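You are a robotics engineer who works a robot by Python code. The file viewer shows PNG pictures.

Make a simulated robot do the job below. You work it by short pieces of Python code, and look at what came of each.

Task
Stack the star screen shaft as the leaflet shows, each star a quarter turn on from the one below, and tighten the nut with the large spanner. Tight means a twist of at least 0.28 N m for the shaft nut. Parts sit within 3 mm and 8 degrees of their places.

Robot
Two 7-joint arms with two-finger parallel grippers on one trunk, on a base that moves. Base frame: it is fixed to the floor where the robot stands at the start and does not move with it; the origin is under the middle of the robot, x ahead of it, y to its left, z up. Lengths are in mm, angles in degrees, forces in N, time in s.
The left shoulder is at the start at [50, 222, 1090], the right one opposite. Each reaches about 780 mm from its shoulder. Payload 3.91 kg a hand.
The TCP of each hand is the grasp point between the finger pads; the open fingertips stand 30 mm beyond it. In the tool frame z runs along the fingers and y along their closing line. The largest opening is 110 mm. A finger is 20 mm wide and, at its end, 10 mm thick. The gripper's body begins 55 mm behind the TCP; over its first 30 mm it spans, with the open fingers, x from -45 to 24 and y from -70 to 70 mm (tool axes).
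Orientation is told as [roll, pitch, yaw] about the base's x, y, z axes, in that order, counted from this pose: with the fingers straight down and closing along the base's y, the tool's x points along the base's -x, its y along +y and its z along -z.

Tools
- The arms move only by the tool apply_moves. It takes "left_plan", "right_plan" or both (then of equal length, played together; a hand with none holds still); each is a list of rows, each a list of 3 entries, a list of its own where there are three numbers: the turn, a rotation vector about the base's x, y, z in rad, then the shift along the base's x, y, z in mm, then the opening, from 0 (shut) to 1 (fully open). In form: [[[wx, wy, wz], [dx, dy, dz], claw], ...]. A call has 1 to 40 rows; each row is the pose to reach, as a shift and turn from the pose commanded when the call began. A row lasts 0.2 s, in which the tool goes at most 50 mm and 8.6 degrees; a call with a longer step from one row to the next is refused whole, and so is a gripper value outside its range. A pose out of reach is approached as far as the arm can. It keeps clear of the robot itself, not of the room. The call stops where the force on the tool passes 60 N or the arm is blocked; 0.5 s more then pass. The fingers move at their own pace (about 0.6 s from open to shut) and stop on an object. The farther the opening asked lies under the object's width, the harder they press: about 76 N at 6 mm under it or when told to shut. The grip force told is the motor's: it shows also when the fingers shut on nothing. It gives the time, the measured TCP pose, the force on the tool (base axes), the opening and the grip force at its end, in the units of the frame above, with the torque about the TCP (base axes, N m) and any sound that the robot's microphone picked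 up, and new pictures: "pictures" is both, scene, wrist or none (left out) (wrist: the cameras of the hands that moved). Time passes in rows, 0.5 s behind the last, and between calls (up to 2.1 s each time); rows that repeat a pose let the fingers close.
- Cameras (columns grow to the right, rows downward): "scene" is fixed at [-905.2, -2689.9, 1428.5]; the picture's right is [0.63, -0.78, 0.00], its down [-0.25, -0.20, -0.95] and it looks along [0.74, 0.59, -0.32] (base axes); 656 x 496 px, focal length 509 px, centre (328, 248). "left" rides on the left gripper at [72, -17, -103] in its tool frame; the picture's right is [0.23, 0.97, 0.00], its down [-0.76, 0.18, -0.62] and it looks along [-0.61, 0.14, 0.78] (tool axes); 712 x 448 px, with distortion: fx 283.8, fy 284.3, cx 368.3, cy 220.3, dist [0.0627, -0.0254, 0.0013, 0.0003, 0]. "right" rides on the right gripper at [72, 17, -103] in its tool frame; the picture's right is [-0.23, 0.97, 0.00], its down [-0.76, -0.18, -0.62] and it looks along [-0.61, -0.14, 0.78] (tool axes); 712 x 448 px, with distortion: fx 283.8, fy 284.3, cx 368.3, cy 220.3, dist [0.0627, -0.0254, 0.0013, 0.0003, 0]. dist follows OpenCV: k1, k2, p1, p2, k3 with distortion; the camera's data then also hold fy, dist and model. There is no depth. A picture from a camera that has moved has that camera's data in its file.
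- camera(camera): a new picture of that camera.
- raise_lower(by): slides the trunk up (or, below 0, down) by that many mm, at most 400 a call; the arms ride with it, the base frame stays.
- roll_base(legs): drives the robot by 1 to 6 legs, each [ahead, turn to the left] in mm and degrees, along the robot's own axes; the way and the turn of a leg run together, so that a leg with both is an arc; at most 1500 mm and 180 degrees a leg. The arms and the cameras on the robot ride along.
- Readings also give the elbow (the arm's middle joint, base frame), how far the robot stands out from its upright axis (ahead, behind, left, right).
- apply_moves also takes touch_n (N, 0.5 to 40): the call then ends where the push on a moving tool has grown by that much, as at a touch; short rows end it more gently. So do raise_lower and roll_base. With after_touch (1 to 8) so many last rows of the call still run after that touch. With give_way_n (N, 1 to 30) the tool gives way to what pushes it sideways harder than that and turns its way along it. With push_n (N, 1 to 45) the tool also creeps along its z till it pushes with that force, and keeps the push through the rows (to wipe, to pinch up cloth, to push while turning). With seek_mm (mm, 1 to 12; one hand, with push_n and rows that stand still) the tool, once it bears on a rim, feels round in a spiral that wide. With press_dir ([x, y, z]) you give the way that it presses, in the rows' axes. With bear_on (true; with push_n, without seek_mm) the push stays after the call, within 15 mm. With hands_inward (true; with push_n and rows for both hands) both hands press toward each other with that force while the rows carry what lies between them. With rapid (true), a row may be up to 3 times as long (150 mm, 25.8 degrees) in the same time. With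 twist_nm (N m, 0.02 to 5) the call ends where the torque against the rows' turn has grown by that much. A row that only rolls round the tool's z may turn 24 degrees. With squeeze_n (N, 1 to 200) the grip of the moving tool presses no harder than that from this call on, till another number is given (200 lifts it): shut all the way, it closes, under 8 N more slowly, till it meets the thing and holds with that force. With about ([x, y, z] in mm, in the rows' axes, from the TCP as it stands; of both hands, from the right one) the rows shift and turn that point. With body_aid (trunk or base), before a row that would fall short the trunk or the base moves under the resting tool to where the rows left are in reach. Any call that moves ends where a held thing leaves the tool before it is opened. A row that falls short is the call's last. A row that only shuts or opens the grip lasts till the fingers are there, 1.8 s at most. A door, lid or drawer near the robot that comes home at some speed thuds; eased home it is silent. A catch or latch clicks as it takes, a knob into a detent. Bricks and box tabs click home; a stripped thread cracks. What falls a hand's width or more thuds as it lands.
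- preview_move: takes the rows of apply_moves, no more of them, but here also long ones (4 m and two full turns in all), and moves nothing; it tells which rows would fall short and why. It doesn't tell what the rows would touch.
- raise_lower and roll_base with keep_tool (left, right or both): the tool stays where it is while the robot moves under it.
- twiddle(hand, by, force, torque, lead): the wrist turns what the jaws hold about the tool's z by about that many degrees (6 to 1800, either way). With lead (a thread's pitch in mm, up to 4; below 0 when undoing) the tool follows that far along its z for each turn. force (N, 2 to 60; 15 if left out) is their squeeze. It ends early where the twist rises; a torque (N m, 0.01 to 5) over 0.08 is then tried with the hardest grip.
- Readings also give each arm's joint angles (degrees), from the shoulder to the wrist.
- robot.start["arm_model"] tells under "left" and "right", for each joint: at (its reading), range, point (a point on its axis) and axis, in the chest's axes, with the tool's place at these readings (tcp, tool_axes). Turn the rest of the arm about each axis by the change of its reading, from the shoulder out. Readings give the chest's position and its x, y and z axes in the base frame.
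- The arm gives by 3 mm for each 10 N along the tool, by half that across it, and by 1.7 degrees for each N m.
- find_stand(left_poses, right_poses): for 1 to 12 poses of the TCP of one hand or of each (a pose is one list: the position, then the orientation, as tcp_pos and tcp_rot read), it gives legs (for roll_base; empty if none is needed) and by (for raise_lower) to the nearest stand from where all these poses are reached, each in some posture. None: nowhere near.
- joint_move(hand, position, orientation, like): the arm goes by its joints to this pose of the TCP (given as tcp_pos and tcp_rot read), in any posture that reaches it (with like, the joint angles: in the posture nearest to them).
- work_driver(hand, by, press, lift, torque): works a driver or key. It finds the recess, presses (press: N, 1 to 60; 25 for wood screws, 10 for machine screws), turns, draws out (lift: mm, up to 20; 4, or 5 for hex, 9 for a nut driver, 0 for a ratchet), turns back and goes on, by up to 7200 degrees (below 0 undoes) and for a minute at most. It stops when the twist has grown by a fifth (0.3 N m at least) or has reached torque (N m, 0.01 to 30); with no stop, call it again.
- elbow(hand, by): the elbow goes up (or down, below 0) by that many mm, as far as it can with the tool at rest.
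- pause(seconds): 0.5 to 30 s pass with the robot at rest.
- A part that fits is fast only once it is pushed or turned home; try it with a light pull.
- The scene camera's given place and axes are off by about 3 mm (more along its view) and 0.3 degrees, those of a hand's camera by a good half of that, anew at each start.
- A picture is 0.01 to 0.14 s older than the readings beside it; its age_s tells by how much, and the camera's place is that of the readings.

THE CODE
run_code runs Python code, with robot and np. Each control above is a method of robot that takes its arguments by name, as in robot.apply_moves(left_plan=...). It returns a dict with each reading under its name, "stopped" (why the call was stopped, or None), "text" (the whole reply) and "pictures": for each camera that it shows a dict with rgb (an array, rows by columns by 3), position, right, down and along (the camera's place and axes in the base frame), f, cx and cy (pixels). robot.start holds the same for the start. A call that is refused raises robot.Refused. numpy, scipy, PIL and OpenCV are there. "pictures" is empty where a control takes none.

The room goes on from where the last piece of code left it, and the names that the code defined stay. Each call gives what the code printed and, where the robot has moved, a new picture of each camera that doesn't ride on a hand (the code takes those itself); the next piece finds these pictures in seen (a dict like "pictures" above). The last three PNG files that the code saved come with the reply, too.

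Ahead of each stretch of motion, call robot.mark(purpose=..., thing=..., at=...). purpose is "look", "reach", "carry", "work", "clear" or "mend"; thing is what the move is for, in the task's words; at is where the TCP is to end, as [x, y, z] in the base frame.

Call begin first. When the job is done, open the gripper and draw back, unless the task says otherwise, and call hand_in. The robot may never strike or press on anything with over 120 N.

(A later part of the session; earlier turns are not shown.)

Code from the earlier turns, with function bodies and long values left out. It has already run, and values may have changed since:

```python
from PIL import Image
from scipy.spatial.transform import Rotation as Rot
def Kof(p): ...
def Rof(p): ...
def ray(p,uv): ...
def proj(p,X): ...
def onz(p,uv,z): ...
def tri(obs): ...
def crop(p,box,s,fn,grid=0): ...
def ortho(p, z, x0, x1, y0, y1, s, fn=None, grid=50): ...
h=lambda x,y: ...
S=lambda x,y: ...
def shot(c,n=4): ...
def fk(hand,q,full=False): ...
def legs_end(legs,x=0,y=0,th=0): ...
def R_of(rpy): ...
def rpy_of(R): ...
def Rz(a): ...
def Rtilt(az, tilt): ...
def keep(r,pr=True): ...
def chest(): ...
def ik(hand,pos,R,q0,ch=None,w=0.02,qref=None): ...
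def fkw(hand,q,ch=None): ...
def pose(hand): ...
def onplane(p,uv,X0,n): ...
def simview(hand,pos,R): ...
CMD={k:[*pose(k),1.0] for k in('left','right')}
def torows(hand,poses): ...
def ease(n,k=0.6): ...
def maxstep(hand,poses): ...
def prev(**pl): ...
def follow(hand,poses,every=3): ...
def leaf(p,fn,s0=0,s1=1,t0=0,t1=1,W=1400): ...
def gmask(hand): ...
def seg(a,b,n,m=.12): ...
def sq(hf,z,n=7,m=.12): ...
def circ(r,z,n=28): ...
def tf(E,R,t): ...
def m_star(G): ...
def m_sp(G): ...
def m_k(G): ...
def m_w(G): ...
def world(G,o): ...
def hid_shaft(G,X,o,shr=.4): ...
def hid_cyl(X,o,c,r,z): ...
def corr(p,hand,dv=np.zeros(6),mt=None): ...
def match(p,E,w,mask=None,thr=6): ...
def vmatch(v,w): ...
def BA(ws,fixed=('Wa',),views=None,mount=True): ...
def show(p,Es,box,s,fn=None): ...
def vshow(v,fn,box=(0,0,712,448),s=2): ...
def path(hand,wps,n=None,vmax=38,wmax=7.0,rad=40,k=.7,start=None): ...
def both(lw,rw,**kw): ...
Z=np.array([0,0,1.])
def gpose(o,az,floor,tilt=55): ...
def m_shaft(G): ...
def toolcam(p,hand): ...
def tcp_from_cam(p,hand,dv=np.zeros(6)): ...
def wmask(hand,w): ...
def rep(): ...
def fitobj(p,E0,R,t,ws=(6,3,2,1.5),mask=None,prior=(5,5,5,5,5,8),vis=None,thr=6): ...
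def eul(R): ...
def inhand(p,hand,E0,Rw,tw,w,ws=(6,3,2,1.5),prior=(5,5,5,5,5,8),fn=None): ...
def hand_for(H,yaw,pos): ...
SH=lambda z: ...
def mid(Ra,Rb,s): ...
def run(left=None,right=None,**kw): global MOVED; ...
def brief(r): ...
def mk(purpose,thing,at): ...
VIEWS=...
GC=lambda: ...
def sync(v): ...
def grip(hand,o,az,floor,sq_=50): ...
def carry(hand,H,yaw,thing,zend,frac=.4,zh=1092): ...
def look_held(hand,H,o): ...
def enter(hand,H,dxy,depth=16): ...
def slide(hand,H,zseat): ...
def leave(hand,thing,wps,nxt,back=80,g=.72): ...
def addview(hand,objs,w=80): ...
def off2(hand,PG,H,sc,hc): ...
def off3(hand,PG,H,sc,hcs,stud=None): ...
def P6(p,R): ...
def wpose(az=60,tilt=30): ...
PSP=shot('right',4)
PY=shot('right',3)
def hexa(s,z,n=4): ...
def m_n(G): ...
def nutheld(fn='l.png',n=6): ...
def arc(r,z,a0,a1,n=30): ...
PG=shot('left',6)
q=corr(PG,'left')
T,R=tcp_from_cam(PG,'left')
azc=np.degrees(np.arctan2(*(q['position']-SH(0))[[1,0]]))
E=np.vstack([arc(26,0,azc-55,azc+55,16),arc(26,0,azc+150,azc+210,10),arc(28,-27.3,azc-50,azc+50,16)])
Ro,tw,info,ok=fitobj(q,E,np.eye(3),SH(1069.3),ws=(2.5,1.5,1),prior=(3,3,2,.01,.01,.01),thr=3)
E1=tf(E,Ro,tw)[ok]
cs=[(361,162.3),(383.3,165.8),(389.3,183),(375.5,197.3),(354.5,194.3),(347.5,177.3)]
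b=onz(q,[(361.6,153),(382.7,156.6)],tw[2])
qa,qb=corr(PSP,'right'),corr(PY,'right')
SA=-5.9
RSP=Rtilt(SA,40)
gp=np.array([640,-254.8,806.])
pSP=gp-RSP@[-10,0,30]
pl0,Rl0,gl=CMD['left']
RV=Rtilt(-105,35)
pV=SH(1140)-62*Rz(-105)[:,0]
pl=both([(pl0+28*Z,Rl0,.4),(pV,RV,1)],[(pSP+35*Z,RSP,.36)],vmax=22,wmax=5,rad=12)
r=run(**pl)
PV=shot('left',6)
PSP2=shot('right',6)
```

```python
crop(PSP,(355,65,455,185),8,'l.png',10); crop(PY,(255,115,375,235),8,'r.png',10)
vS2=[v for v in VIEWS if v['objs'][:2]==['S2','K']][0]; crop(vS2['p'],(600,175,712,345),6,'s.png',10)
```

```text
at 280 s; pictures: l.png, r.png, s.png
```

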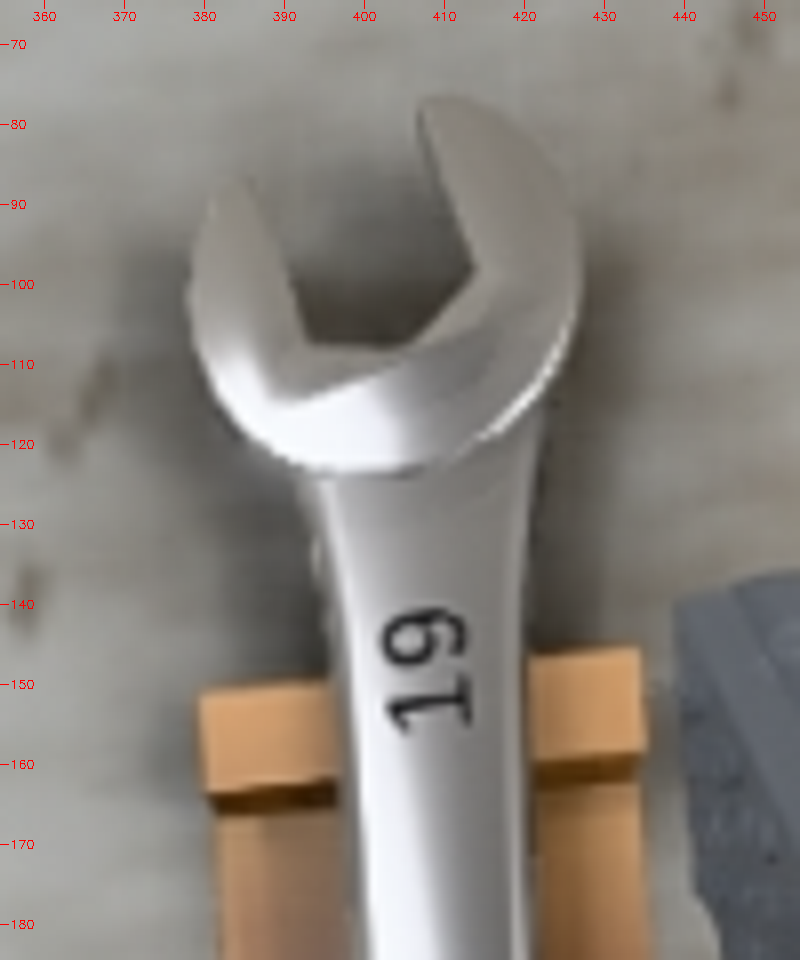

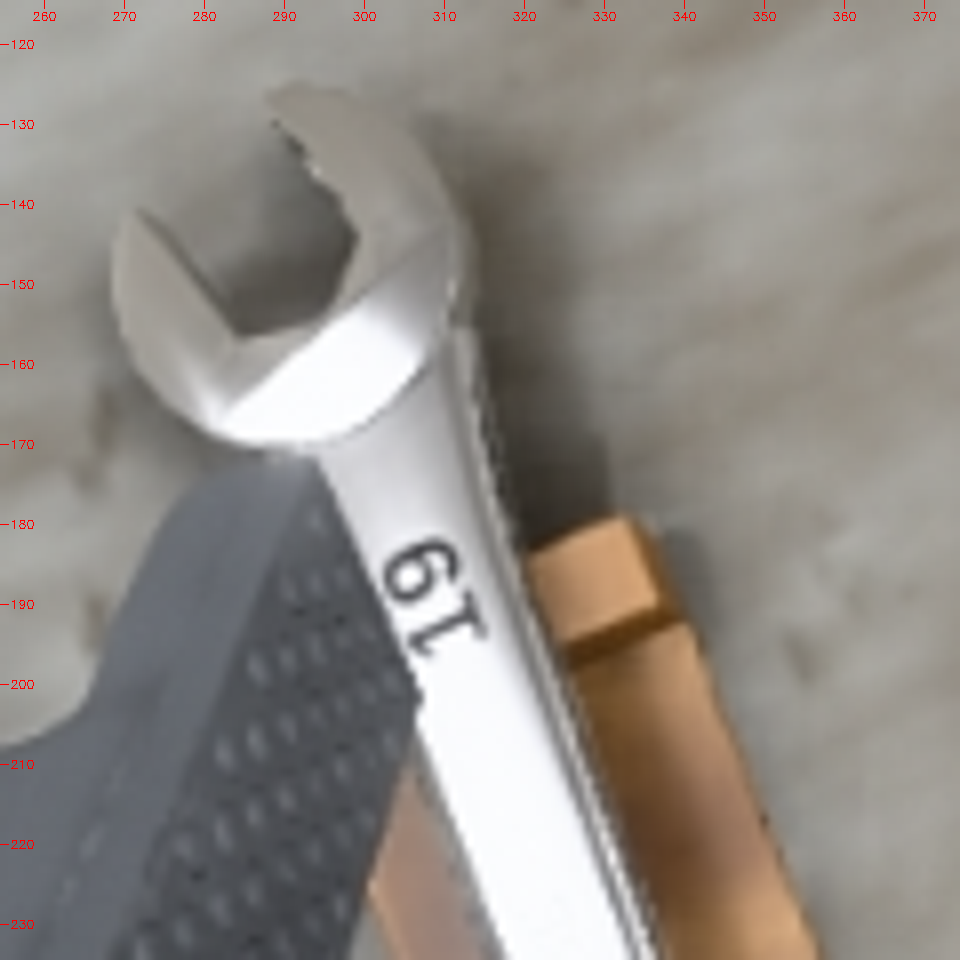

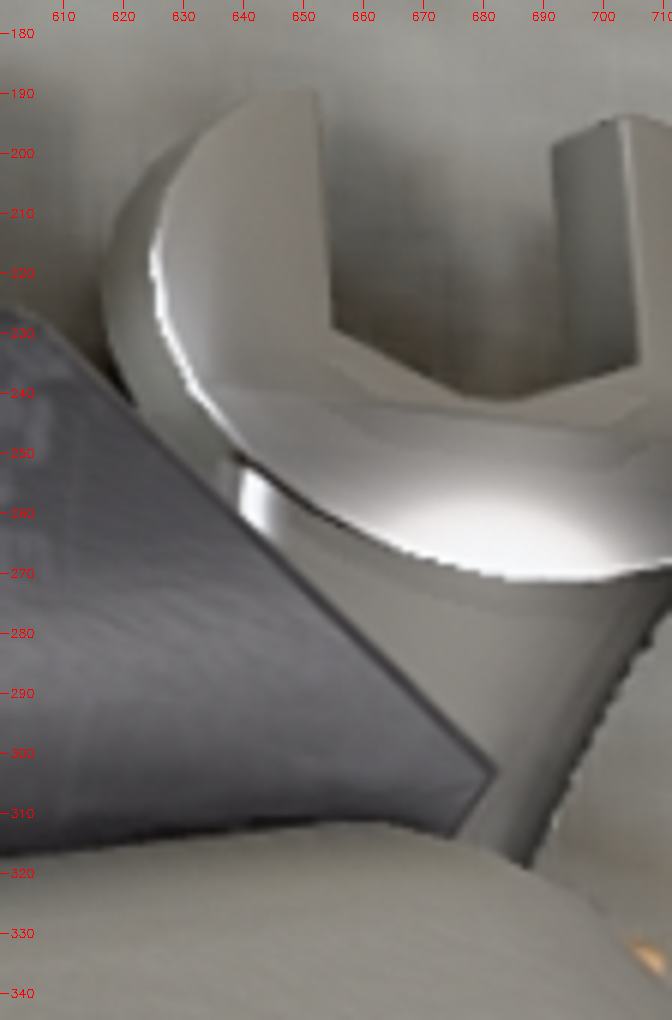

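```python
qs=[corr(PSP,'right'),corr(PY,'right'),corr(PSP2,'right'),corr(vS2['p'],'right',vS2['dv'])]
F={'Lin':[(393,107.4),(284.7,156.7),(346.3,84.3),(654.9,229)],'Rin':[(414.3,97.8),(299.5,144.2),(373.3,68.8),(706.3,234.5)],
'Rtip':[(407.3,77.3),(288,126.5),(360.6,38.3),(703.5,193.7)],'Ltip':[(385,86),(271.3,140),(331.5,55.3),(652.5,189.3)],
'nine':[(406,143.7),(305.5,185.7),(370,136.3),None],'railR':[(434.5,145.2),(332.8,179),(410.5,133),None],'railRn':[(435.5,158),(337,190.3),None,None],
'plateR':[(434.3,161.7),(340.5,192.3),None,None],'railL':[(379.2,151),None,(335,150),None],'railLn':[(380.3,163.7),None,(338.3,167),None],'plateL':[(381.5,166.7),None,(342.3,171.3),None],
'st1':[(366.5,113.7),(267.3,168),(314.8,98.7),None],'st2':[(357.7,138.5),(266.3,192.5),(306.3,135.5),None]}
X={}
for k,v in F.items():
    X[k],e=tri([(q,u) for q,u in zip(qs,v) if u]); print(k,X[k],np.abs(e).max())
v=ray(qs[3],(691.5,199));o=qs[3]['position']; print('tip bottom z',o[2]+v[2]*np.linalg.norm((onz(qs[3],F['Rtip'][3],X['Rin'][2])-o)[:2])/np.linalg.norm(v[:2]))
ortho(qs[2],814,590,745,-300,-215,6,'r.png',10);
```

```text
Lin [ 709.81 -253.12  820.97] 1.6
Rin [ 712.43 -271.84  822.53] 1.1
Rtip [ 733.1  -269.54  821.43] 1.3
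Ltip [ 730.01 -249.33  821.55] 1.1
nine [ 675.86 -258.1   818.6 ] 0.7
railR [ 671.02 -282.86  811.98] 1.8
railRn [ 658.78 -281.4   812.37] 0.8
plateR [ 658.85 -281.43  798.91] 0.8
railL [ 678.71 -232.59  806.97] 0.4
railLn [ 667.   -231.48  806.18] 0.7
plateL [ 666.28 -231.47  795.87] 0.2
st1 [ 718.73 -226.89  801.24] 1.8
st2 [ 697.34 -213.6   799.3 ] 1.0
tip bottom z 815.5832838541235
at 280 s; pictures: r.png
```

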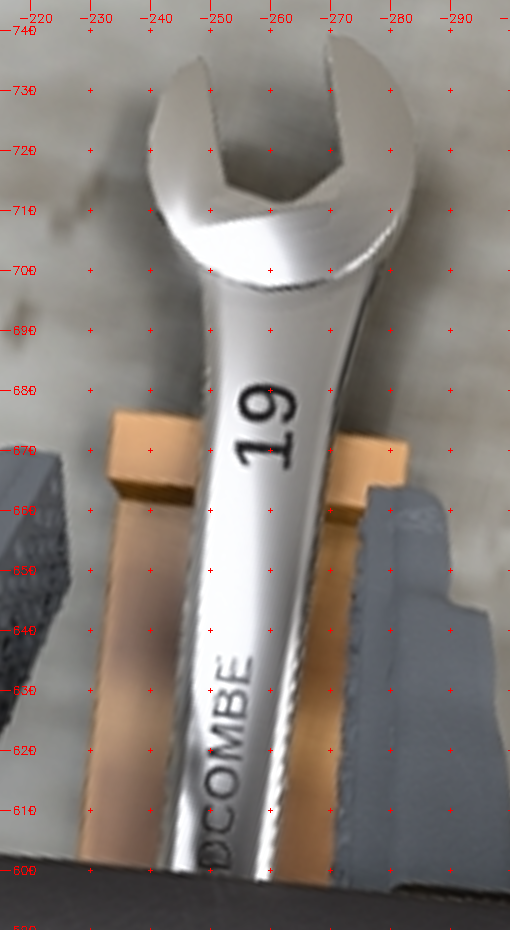

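```python
T,R=tcp_from_cam(PSP2,'right'); print(T); T[2]=(T[2]+869.2+870.4)/3; CMD['right'][0]=T
gp=np.array([640,-255.3,807.5]); pSP=gp-RSP@[-10,0,30]
r=run(right=path('right',[(pSP,RSP,.30)],n=5))
assert not r['stopped'] and np.linalg.norm(r['right_force'])<6
r=run(right=[(pSP,RSP,0)]*2,squeeze_n=200); assert 13<r['right_gripper_width']<23
PG=shot('right',5); PSPG=PG; crop(PG,(250,0,510,270),4,'r.png',10)
HS=(RSP.T@Rz(9.2),RSP.T@(np.array([717.3,-261.6,818])-pSP)); print(HS[1])
NA=84.8; ZN=1074.8
pT,RT=hand_for(HS,NA,SH(ZN+1.5)-38*Rz(NA)[:,0]); print(pT)
pl=path('right',[(pSP+60*Z,RSP,0),(np.array([650,0,pT[2]+15]),mid(RSP,RT,.9),0),(pT,RT,0)],rad=55,vmax=34)
print([(p+R@HS[1]).round().astype(int).tolist() for p,R,g in pl]); follow('right',pl)
r=prev(right=pl+[(*hand_for(HS,NA-a,SH(ZN)),0) for a in (0,8,16,24,32,40)])
```

```text
[ 629.54 -252.33  869.32]
stopped: None | time: 281.2 | R tcp_pos: [627.0, -256.1, 836.5] | R tcp_rot: [-0.2, 40.2, 174.0] | R force: [-0.8, 0.4, 0.2] | R torque: [-0.02, -0.01, 0.01] | R gripper_width: 32.8 | R grasp_force: 0.0 | R joint angles: [78.3, 99.0, -102.2, 123.1, -118.8, 30.8, 25.0] | R elbow: [240.0, -261.0, 1087.6] | stops so far: 1
  cmd [ 628.44 -254.11  836.91] err right [-1.44 -1.99 -0.41] [ 0.13 -0.21  0.03]
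stopped: None | time: 281.9 | R tcp_pos: [626.8, -255.9, 836.5] | R tcp_rot: [0.2, 40.0, 174.2] | R force: [0.3, 0.0, 0.0] | R mean force: [-0.18, 0.21, 0.2] | R torque: [0.03, 0.0, -0.03] | R gripper_width: 19.8 | R grasp_force: 75.5 | R joint angles: [78.3, 99.0, -102.1, 123.2, -118.9, 31.4, 25.1] | R elbow: [240.0, -261.0, 1087.6] | stops so far: 1
  cmd [ 628.44 -254.11  836.91] err right [-1.64 -1.79 -0.41] [-0.15  0.02 -0.03]
[56.15 -1.68 71.8 ]
[ 649.43  110.7  1095.21]
[[717, -262, 828], [717, -262, 841], [717, -261, 859], [718, -254, 877], [719, -233, 895], [721, -204, 912], [721, -173, 931], [720, -141, 950], [719, -107, 970], [716, -74, 991], [712, -40, 1012], [708, -8, 1032], [702, 23, 1052], [696, 52, 1070], [690, 81, 1080], [687, 107, 1085], [685, 131, 1085], [683, 153, 1082], [681, 171, 1079], [680, 185, 1078], [679, 195, 1076]]
right 3 [ 629. -253.  878.] [  81.  102.  -96.  126. -111.   38.   20.] 0.0 [ 227. -255. 1091.]
right 6 [ 632. -213.  931.] [ 86. 102. -89. 130. -95.  48.   6.] 0.0 [ 223. -253. 1090.]
right 9 [ 638. -144.  989.] [ 93.  97. -81. 133. -79.  59.  -6.] 0.0 [ 250. -265. 1089.]
right 12 [ 644.  -70. 1051.] [100.  83. -74. 131. -64.  69. -12.] 0.0 [ 314. -281. 1101.]
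right 15 [ 649.    2. 1099.] [104.  67. -70. 125. -54.  74. -16.] 0.0 [ 394. -280. 1126.]
right 18 [ 650.   70. 1101.] [106.  56. -71. 127. -57.  69.  -8.] 0.0 [ 449. -265. 1144.]
right 21 [ 649.  111. 1095.] [107.  49. -73. 128. -60.  66.  -3.] 0.0 [ 482. -249. 1154.]
preview: every row is in reach [array([38.,  8.])]
at 282 s; pictures: scene, r.png
```

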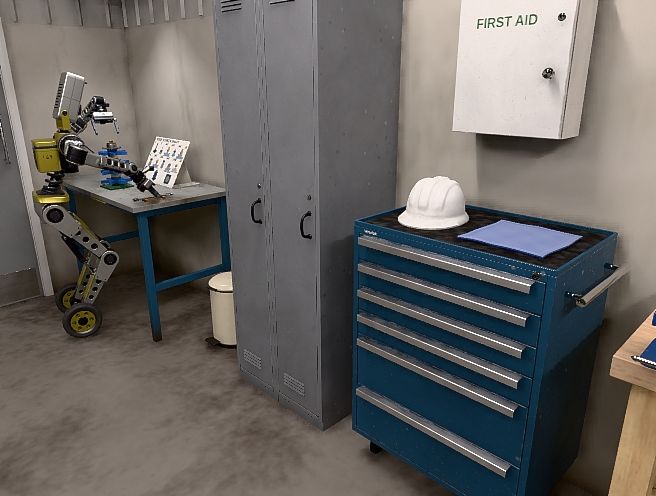

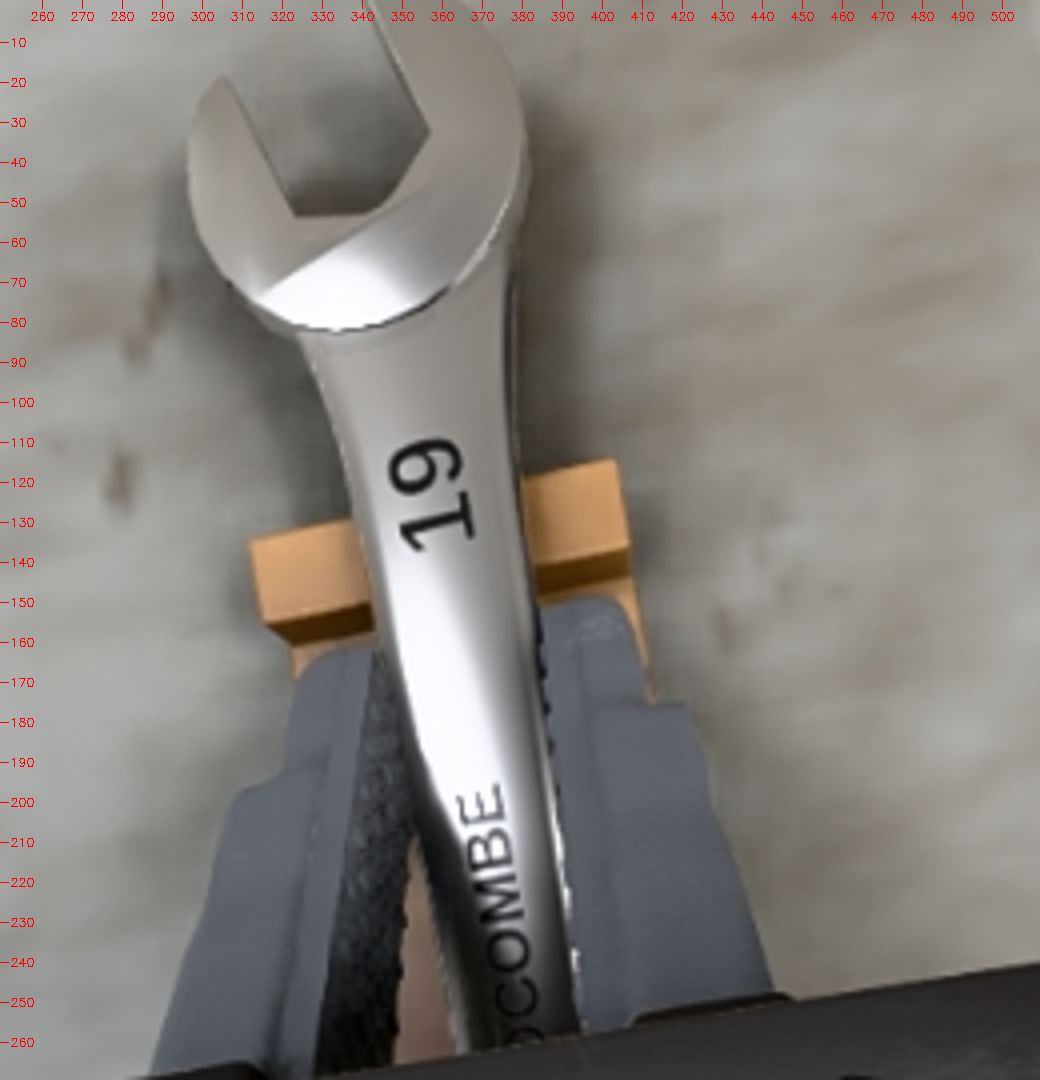

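```python
def jaw(q,Lin,Rin,Ltip,Rs,z):
    a=onz(q,[Lin,Rin,Ltip,Rs],z); d1=a[2]-a[0];d2=a[3]-a[1];w=a[0]-a[1]
    an=np.degrees([np.arctan2(d1[1],d1[0]),np.arctan2(d2[1],d2[0]),np.arctan2(w[1],w[0])-np.pi/2]); A=an.mean()
    c=(a[0]+a[1])/2+5.6*Rz(A)[:,0]; print('jaw',c,an,np.linalg.norm(w).round(2)); return c,A
T,R=tcp_from_cam(PG,'right'); zj=821.6+T[2]-(T[2]+836.5+836.9)/3
c,A=jaw(corr(PG,'right'),(323.4,53.3),(357.3,32),(305.3,18),(343,0),zj)
HS=(R.T@Rz(A),R.T@(c-3.8*Z-T)); print(HS[1],T)
pT,RT=hand_for(HS,NA,SH(ZN+1.5)-44*Rz(NA)[:,0])
pl=path('right',[(pSP+60*Z,RSP,0),(np.array([650,0,pT[2]+15]),mid(RSP,RT,.9),0),(pT,RT,0)],rad=55,vmax=32)
r=prev(right=pl); assert 'every row' in r['text']
mk('carry','large spanner',hand_for(HS,NA,SH(ZN))[0]); r=run(right=pl)
PG=shot('right',5); PV=shot('left',6); crop(PG,(250,0,510,200),4,'r.png',10); crop(PV,(310,0,440,160),7,'l.png',10)
```

```text
jaw [ 715.89 -261.88  820.78] [11.01  7.8  11.04] 19.36
[56.09 -3.4  71.05] [ 627.4  -256.16  835.47]
preview: every row is in reach [array([30.5,  6.2])]
stopped: None | time: 286.8 | R tcp_pos: [649.8, 105.4, 1093.6] | R tcp_rot: [0.3, 39.6, -110.7] | R force: [0.7, -0.2, -1.6] | R torque: [0.0, 0.01, 0.0] | R gripper_width: 19.8 | R grasp_force: 76.0 | R joint angles: [107.1, 49.3, -72.7, 128.0, -59.6, 66.2, -3.4] | R elbow: [480.4, -251.5, 1151.0] | stops so far: 1
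  cmd [ 649.6   105.01 1094.79] err right [ 0.2   0.39 -1.19] [-0.34  0.02  0.12]
at 287 s; pictures: scene, r.png, l.png
```

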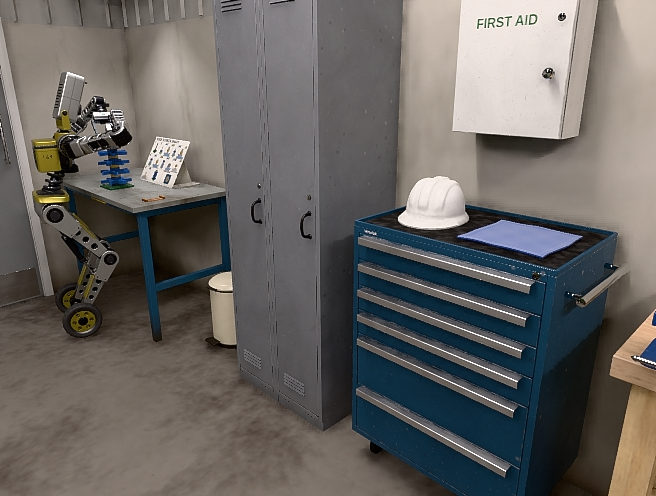

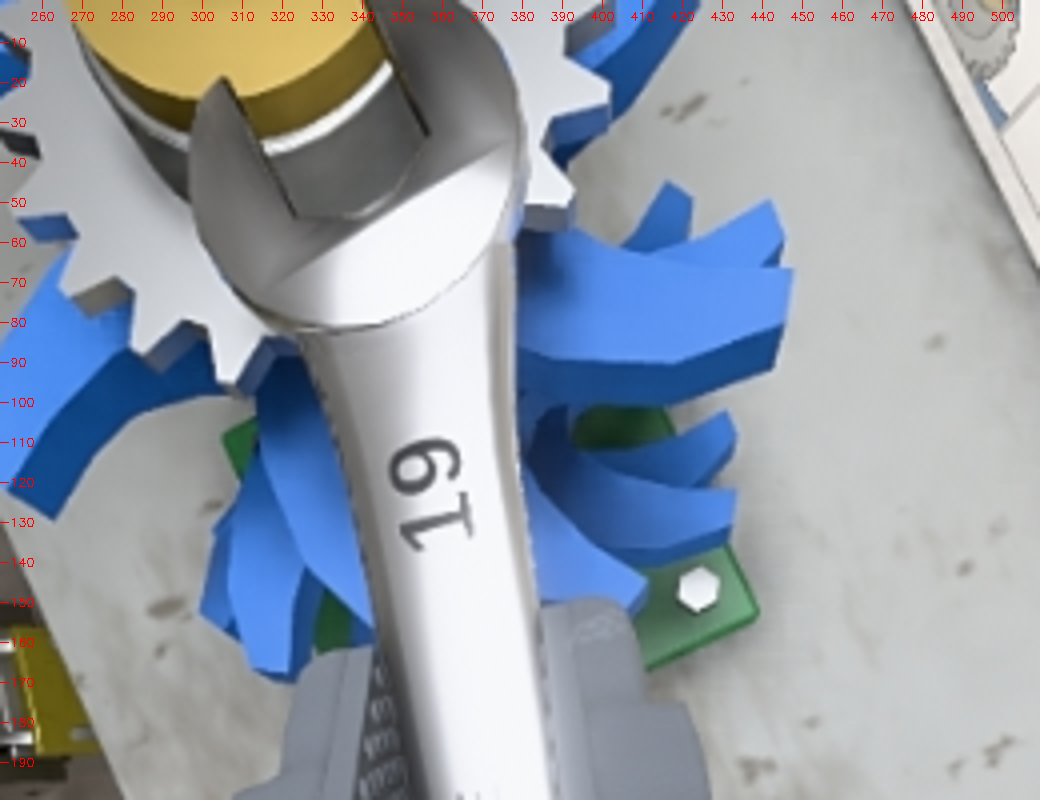

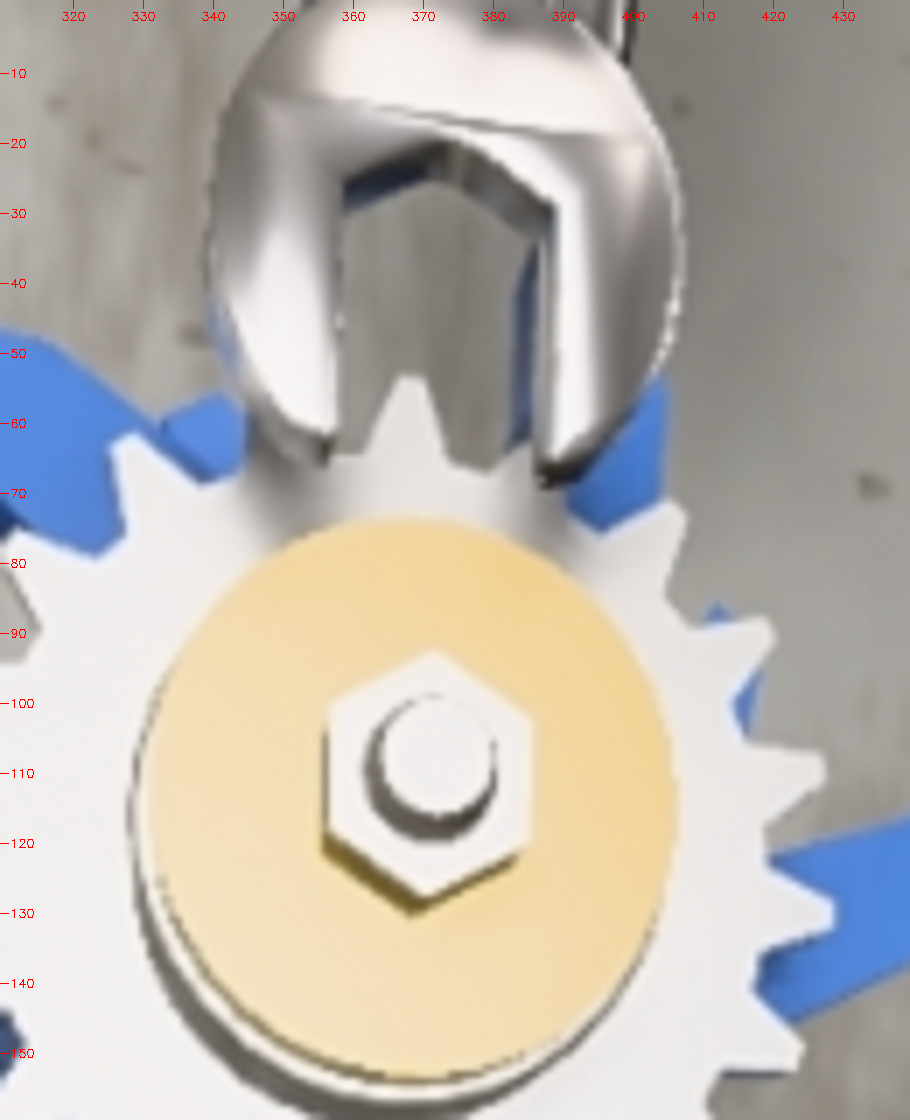

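```python
ql,qr=corr(PV,'left'),corr(PG,'right')
print(tri([(ql,(388.9,29.3)),(qr,(323.4,53.3))]),tri([(ql,(358.7,24.8)),(qr,(357.3,32))]),tri([(ql,(388.2,65.6)),(qr,(305.3,18))]))
Ro,tn,info,ok=fitobj(ql,hexa(10.95,0,6),Rz(24.8),onz(ql,(371,110.3),1079.4),ws=(2,1.2),prior=(3,3,.01,.01,.01,5),thr=3); print('nut',tn,eul(Ro),info)
a=onz(ql,[(371.7,92.3),(385.8,102.3),(385.3,120.2),(370.3,128),(356.3,118.3),(356.7,100.5)],1079.4); d=a-a.mean(0); print(a.mean(0),np.degrees(np.arctan2(d[:,1],d[:,0]))%60)
c,A=jaw(ql,(388.9,29.3),(358.7,24.8),(388.2,65.6),(357.5,61.3),1079)
print('in nut frame',Rz(-NA)@(c-tn),A)
Ro,tw,info,ok=fitobj(qr,arc(26,0,-125,-70,12),np.eye(3),SH(1069.4),ws=(3,2,1),prior=(2,2,.01,.01,.01,.01)); print(tw,info, jaw(qr,(323.4,53.3),(357.3,32),(305.3,18),(343,0),1079))
```

```text
(array([ 668.57,  183.87, 1078.06]), [array([0.2, 0. ]), array([ 0.3, -0.1])]) (array([ 687.79,  181.92, 1079.03]), [array([0.2, 0.1]), array([ 0.2, -0.1])]) (array([ 670.03,  204.95, 1077.17]), [array([0.2, 0. ]), array([ 0.3, -0.1])])
nut [ 683.47  232.64 1079.4 ] [-0.    0.   23.85] {'x': array([-0.08, -0.12, -0.  , -0.  ,  0.  , -0.95]), 'sd': array([0.08, 0.07, 0.01, 0.01, 0.01, 1.37]), 'n': 36, 'rms': 0.37}
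[ 683.5   232.79 1079.4 ] [24.2  25.23 24.42 23.6  24.95 24.82]
jaw [ 679.    188.68 1079.  ] [85.55 83.9  82.51] 19.14
in nut frame [-44.19   0.46  -0.4 ] 83.98764179067176
jaw [ 678.51  188.2  1079.  ] [86.07 82.88 86.13] 19.33
[ 682.83  230.75 1069.4 ] {'x': array([ 0.61, -2.  , -0.  ,  0.  ,  0.  ,  0.  ]), 'sd': array([1.33, 0.83, 0.01, 0.01, 0.01, 0.01]), 'n': 2, 'rms': 0.5} (array([ 678.51,  188.2 , 1079.  ]), np.float64(85.0290814271309))
at 287 s; pictures: none, as the robot has not moved
```

```python
p,R,_=CMD['right']; u=Rz(84.4)[:,0]; pe=p+(tn-c)*[1,1,0]-.3*u
mk('work','shaft nut',pe)
r=run(right=[(pe-x*u,R,0) for x in (38,32,27,23,20,17,14,11,8,5,2.5,0)],touch_n=6)
PG=shot('right',5); PV=shot('left',6); crop(PG,(250,0,450,120),6,'r.png',10); crop(PV,(310,40,440,160),7,'l.png',10)
```

```text
stopped: None | time: 289.6 | R tcp_pos: [652.3, 146.1, 1094.8] | R tcp_rot: [0.3, 39.4, -110.9] | R force: [0.2, -3.2, -2.1] | R torque: [-0.05, -0.04, -0.11] | R gripper_width: 19.8 | R grasp_force: 76.5 | R joint angles: [110.4, 40.8, -75.7, 127.2, -63.4, 62.2, 4.2] | R elbow: [514.2, -229.8, 1173.9] | stops so far: 1
  cmd [ 654.03  148.68 1094.79] err right [-1.73 -2.58  0.01] [-0.53  0.09 -0.07]
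at 290 s; pictures: scene, r.png, l.png
```

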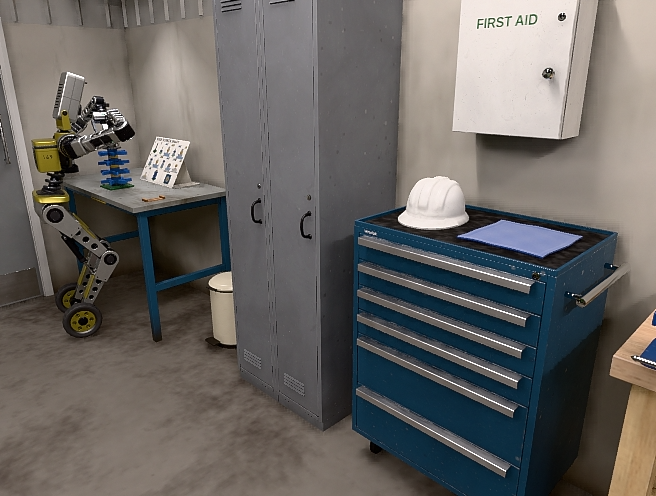

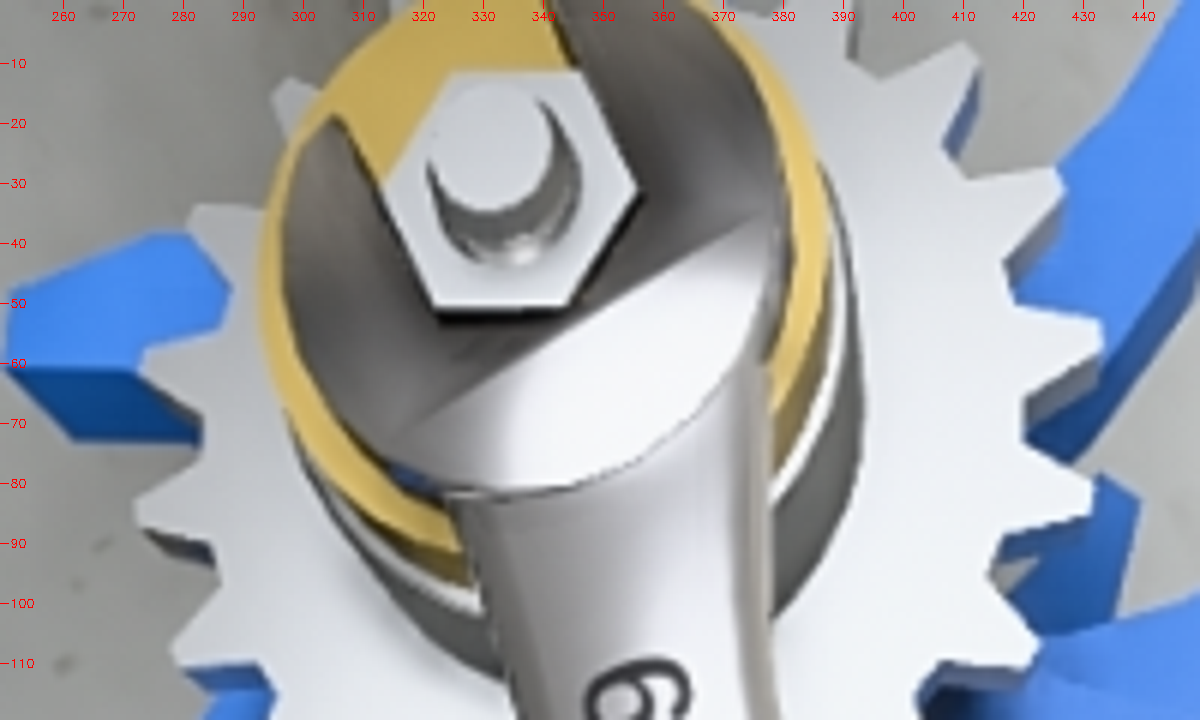

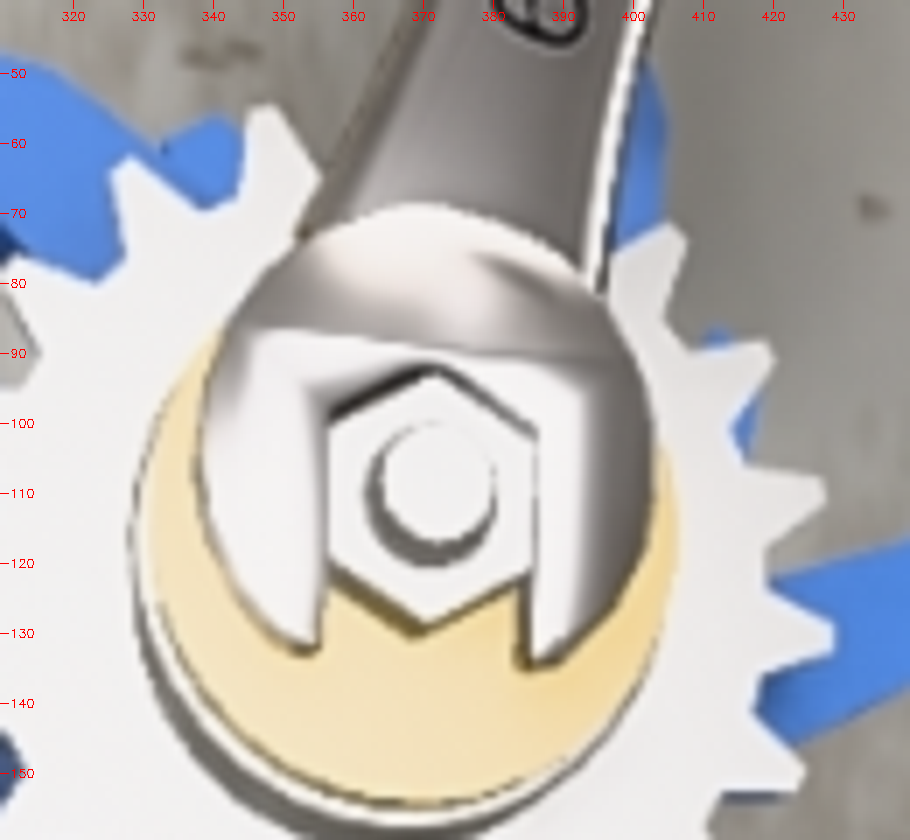

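```python
p,R,_=CMD['right']; CN=p+R@HS[1]-.3*u; R00=R.copy(); TURN=0
def Mnut(r):
    F=np.array(r.get('right_mean force',r['right_force'])); rr=-(pose('right')[1]@HS[1])/1000
    return r['right_torque'][2]+np.cross(rr,F)[2]
print('start',Mnut(r))
def turn(angs,**kw):
    global MOVED
    ab=CMD['right'][1]@HS[1]; MOVED=['right']
    r=robot.apply_moves(right_plan=[[[0,0,float(-np.radians(a))],[0,0,0],0] for a in angs],about=[float(x) for x in ab],**kw); keep(r,False); brief(r)
    Rm=pose('right')[1]; a=-np.degrees(Rot.from_matrix(Rm@CMD['right'][1].T).as_rotvec()[2]) if r['stopped'] else angs[-1]
    c=CMD['right'][0]+ab; CMD['right'][1]=Rz(-a)@CMD['right'][1]; CMD['right'][0]=c-CMD['right'][1]@HS[1]
    print('turned',-np.degrees(Rot.from_matrix(Rm@R00.T).as_rotvec()[2]),'M',Mnut(r)); return r
def nutang():
    PV=shot('left',5); ql=corr(PV,'left'); a=-np.degrees(Rot.from_matrix(pose('right')[1]@R00.T).as_rotvec()[2])
    crop(PV,(320,55,420,160),8,'l.png',10); PG=shot('right',4); crop(PG,(280,0,400,90),8,'r.png',10); return PV,PG
r=turn(list(np.arange(1,21)*.5),twist_nm=.15)
PV,PG=nutang()
```

```text
start -0.001348126450170073
stopped: None | time: 295.9 | R tcp_pos: [639.9, 153.4, 1094.0] | R tcp_rot: [-0.4, 39.6, -120.8] | R force: [-0.3, -3.0, -2.4] | R torque: [-0.14, 0.19, 0.08] | R gripper_width: 19.7 | R grasp_force: 76.1 | R joint angles: [115.4, 41.0, -77.2, 132.7, -68.7, 59.9, 21.1] | R elbow: [503.1, -225.3, 1192.5] | stops so far: 1
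turned 9.527234391179055 M 0.18248239284645879
at 296 s; pictures: scene, l.png, r.png
```

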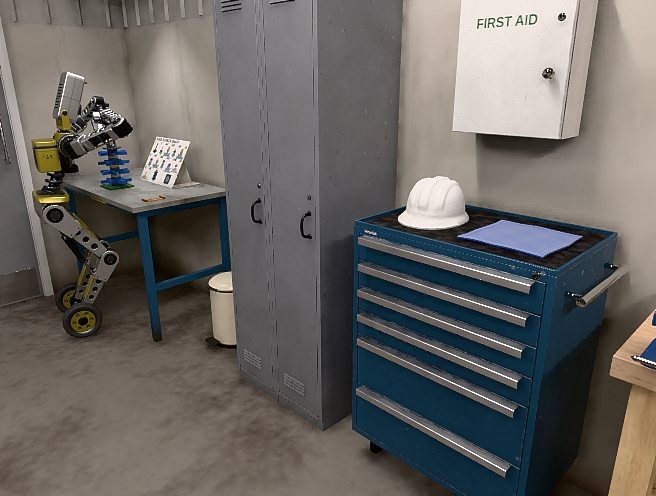

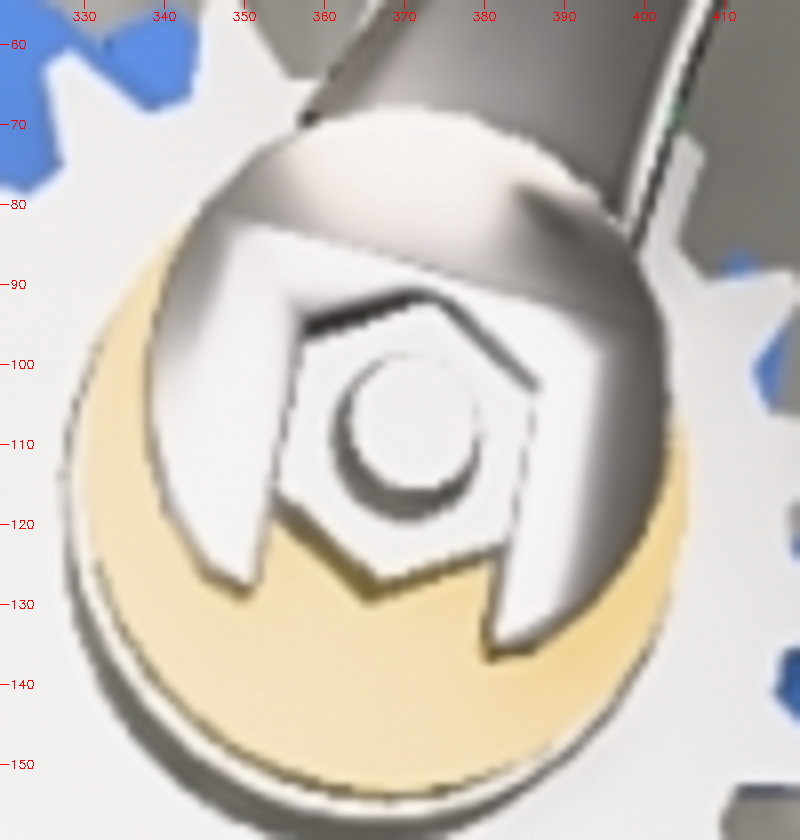

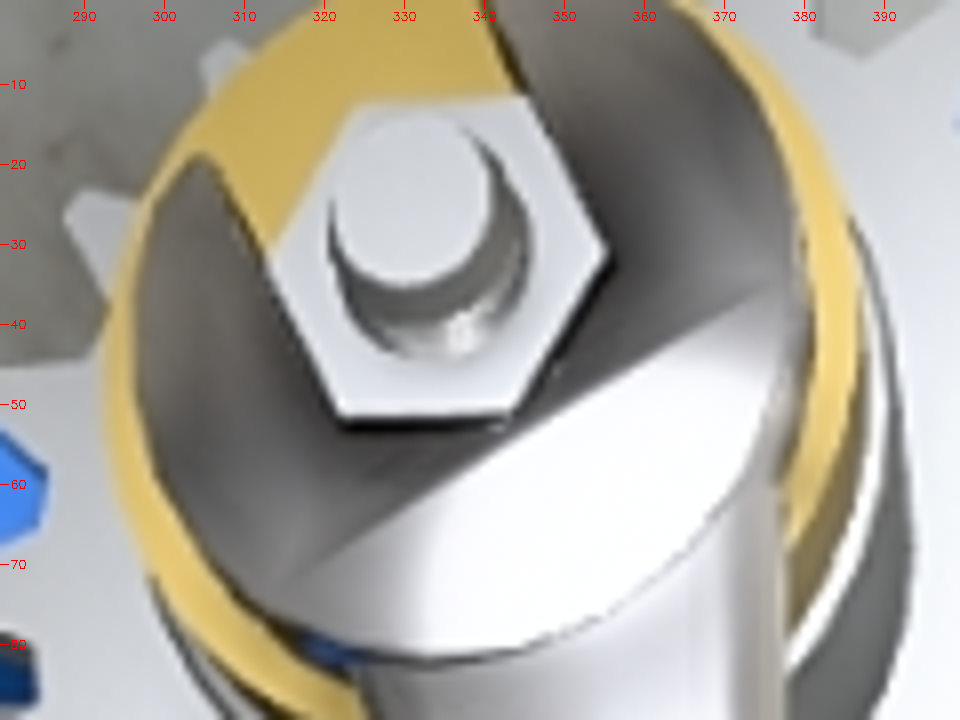

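```python
r=turn(list(np.arange(1,13)*1.)+[12,12,12],twist_nm=.25)
PV,PG=nutang()
```

```text
stopped: None | time: 299.4 | R tcp_pos: [623.0, 164.1, 1094.1] | R tcp_rot: [-0.4, 39.4, -132.9] | R force: [0.0, -2.3, -3.3] | R mean force: [-0.16, -2.68, -3.18] | R torque: [-0.12, 0.27, 0.11] | R gripper_width: 19.7 | R grasp_force: 75.8 | R joint angles: [123.2, 37.7, -78.6, 137.6, -75.0, 60.2, 44.2] | R elbow: [501.5, -208.8, 1227.1] | stops so far: 1
turned 21.627804988692052 M 0.2528667061675314
at 299 s; pictures: scene, l.png, r.png
```

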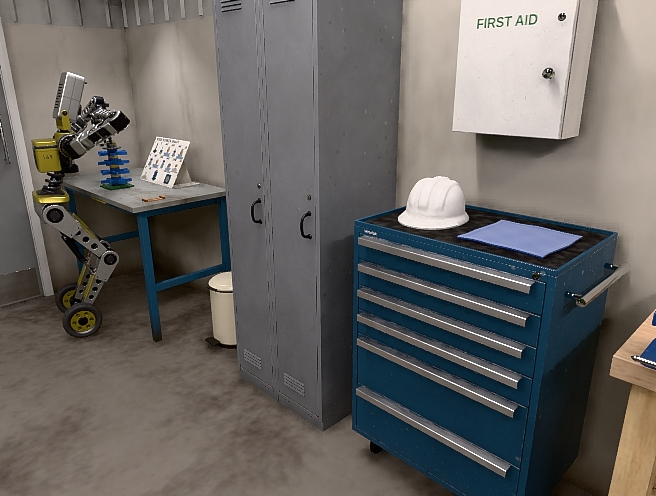

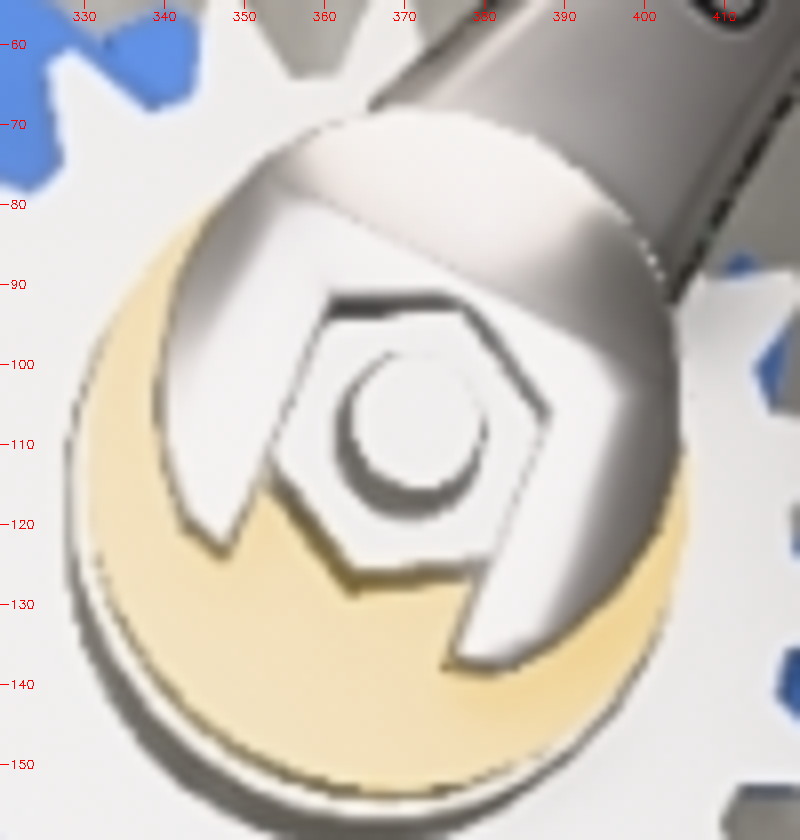

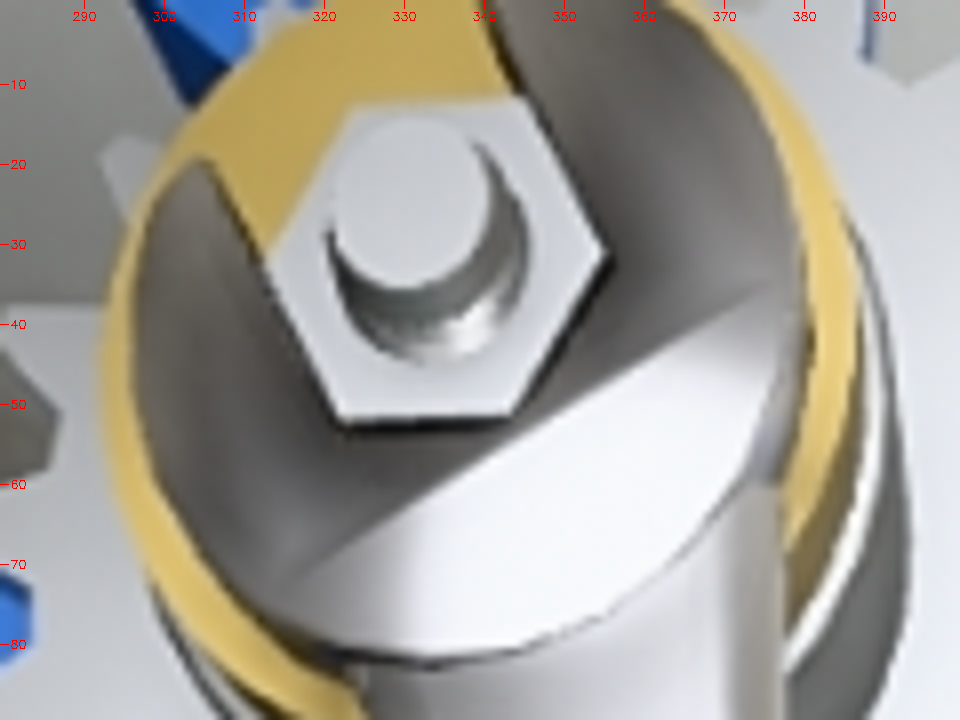

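```python
ql=corr(PV,'left'); a=onz(ql,[(376.5,93.3),(387.3,107),(380.5,124),(363.7,125.6),(353.6,111.3),(360,94.5)],1079.3); d=a-a.mean(0); an=(np.degrees(np.arctan2(d[:,1],d[:,0]))+30)%60-30; print(an,an.mean())
NA1=60+an.mean()
p,R,_=CMD['right']; c0=p+R@HS[1]; Jc=eul(R@HS[0])[2]; print(c0,Jc)
CN=c0-.4*Rz(84.4)[:,0]+.25*Z
def J(a,back): return (*hand_for(HS,a,CN-back*Rz(a)[:,0]),0)
A1=NA1+.4
pl=[J(A1,0),J(A1,5),J(A1,13),J(A1,21),J(A1+1,27),J(A1+5,30)]+[J(A1+a,30) for a in (12,19,26,33,40,47,53,58)]+[J(A1+60,28)]
r=prev(right=pl+[J(A1+60,0)]); assert 'every row' in r['text']
r=run(right=pl)
PV=shot('left',5); PG=shot('right',4); crop(PV,(300,25,420,160),8,'l.png',10); crop(PG,(270,0,400,90),8,'r.png',10)
```

```text
[4.47 5.81 3.23 3.27 4.65 3.3 ] 4.121718996101117
[ 682.67  232.6  1076.3 ] 62.80000000000004
preview: every row is in reach [array([28.,  7.])]
stopped: None | time: 302.8 | R tcp_pos: [729.2, 127.8, 1097.2] | R tcp_rot: [0.3, 39.6, -71.2] | R force: [0.5, 0.8, -1.4] | R torque: [0.02, -0.03, 0.03] | R gripper_width: 19.7 | R grasp_force: 76.0 | R joint angles: [98.8, 25.8, -72.0, 91.1, -48.0, 88.4, -52.9] | R elbow: [578.0, -181.3, 1134.2] | stops so far: 1
  cmd [ 730.1   126.28 1095.04] err right [-0.9   1.52  2.16] [-0.28 -0.2  -0.1 ]
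at 303 s; pictures: scene, l.png, r.png
```

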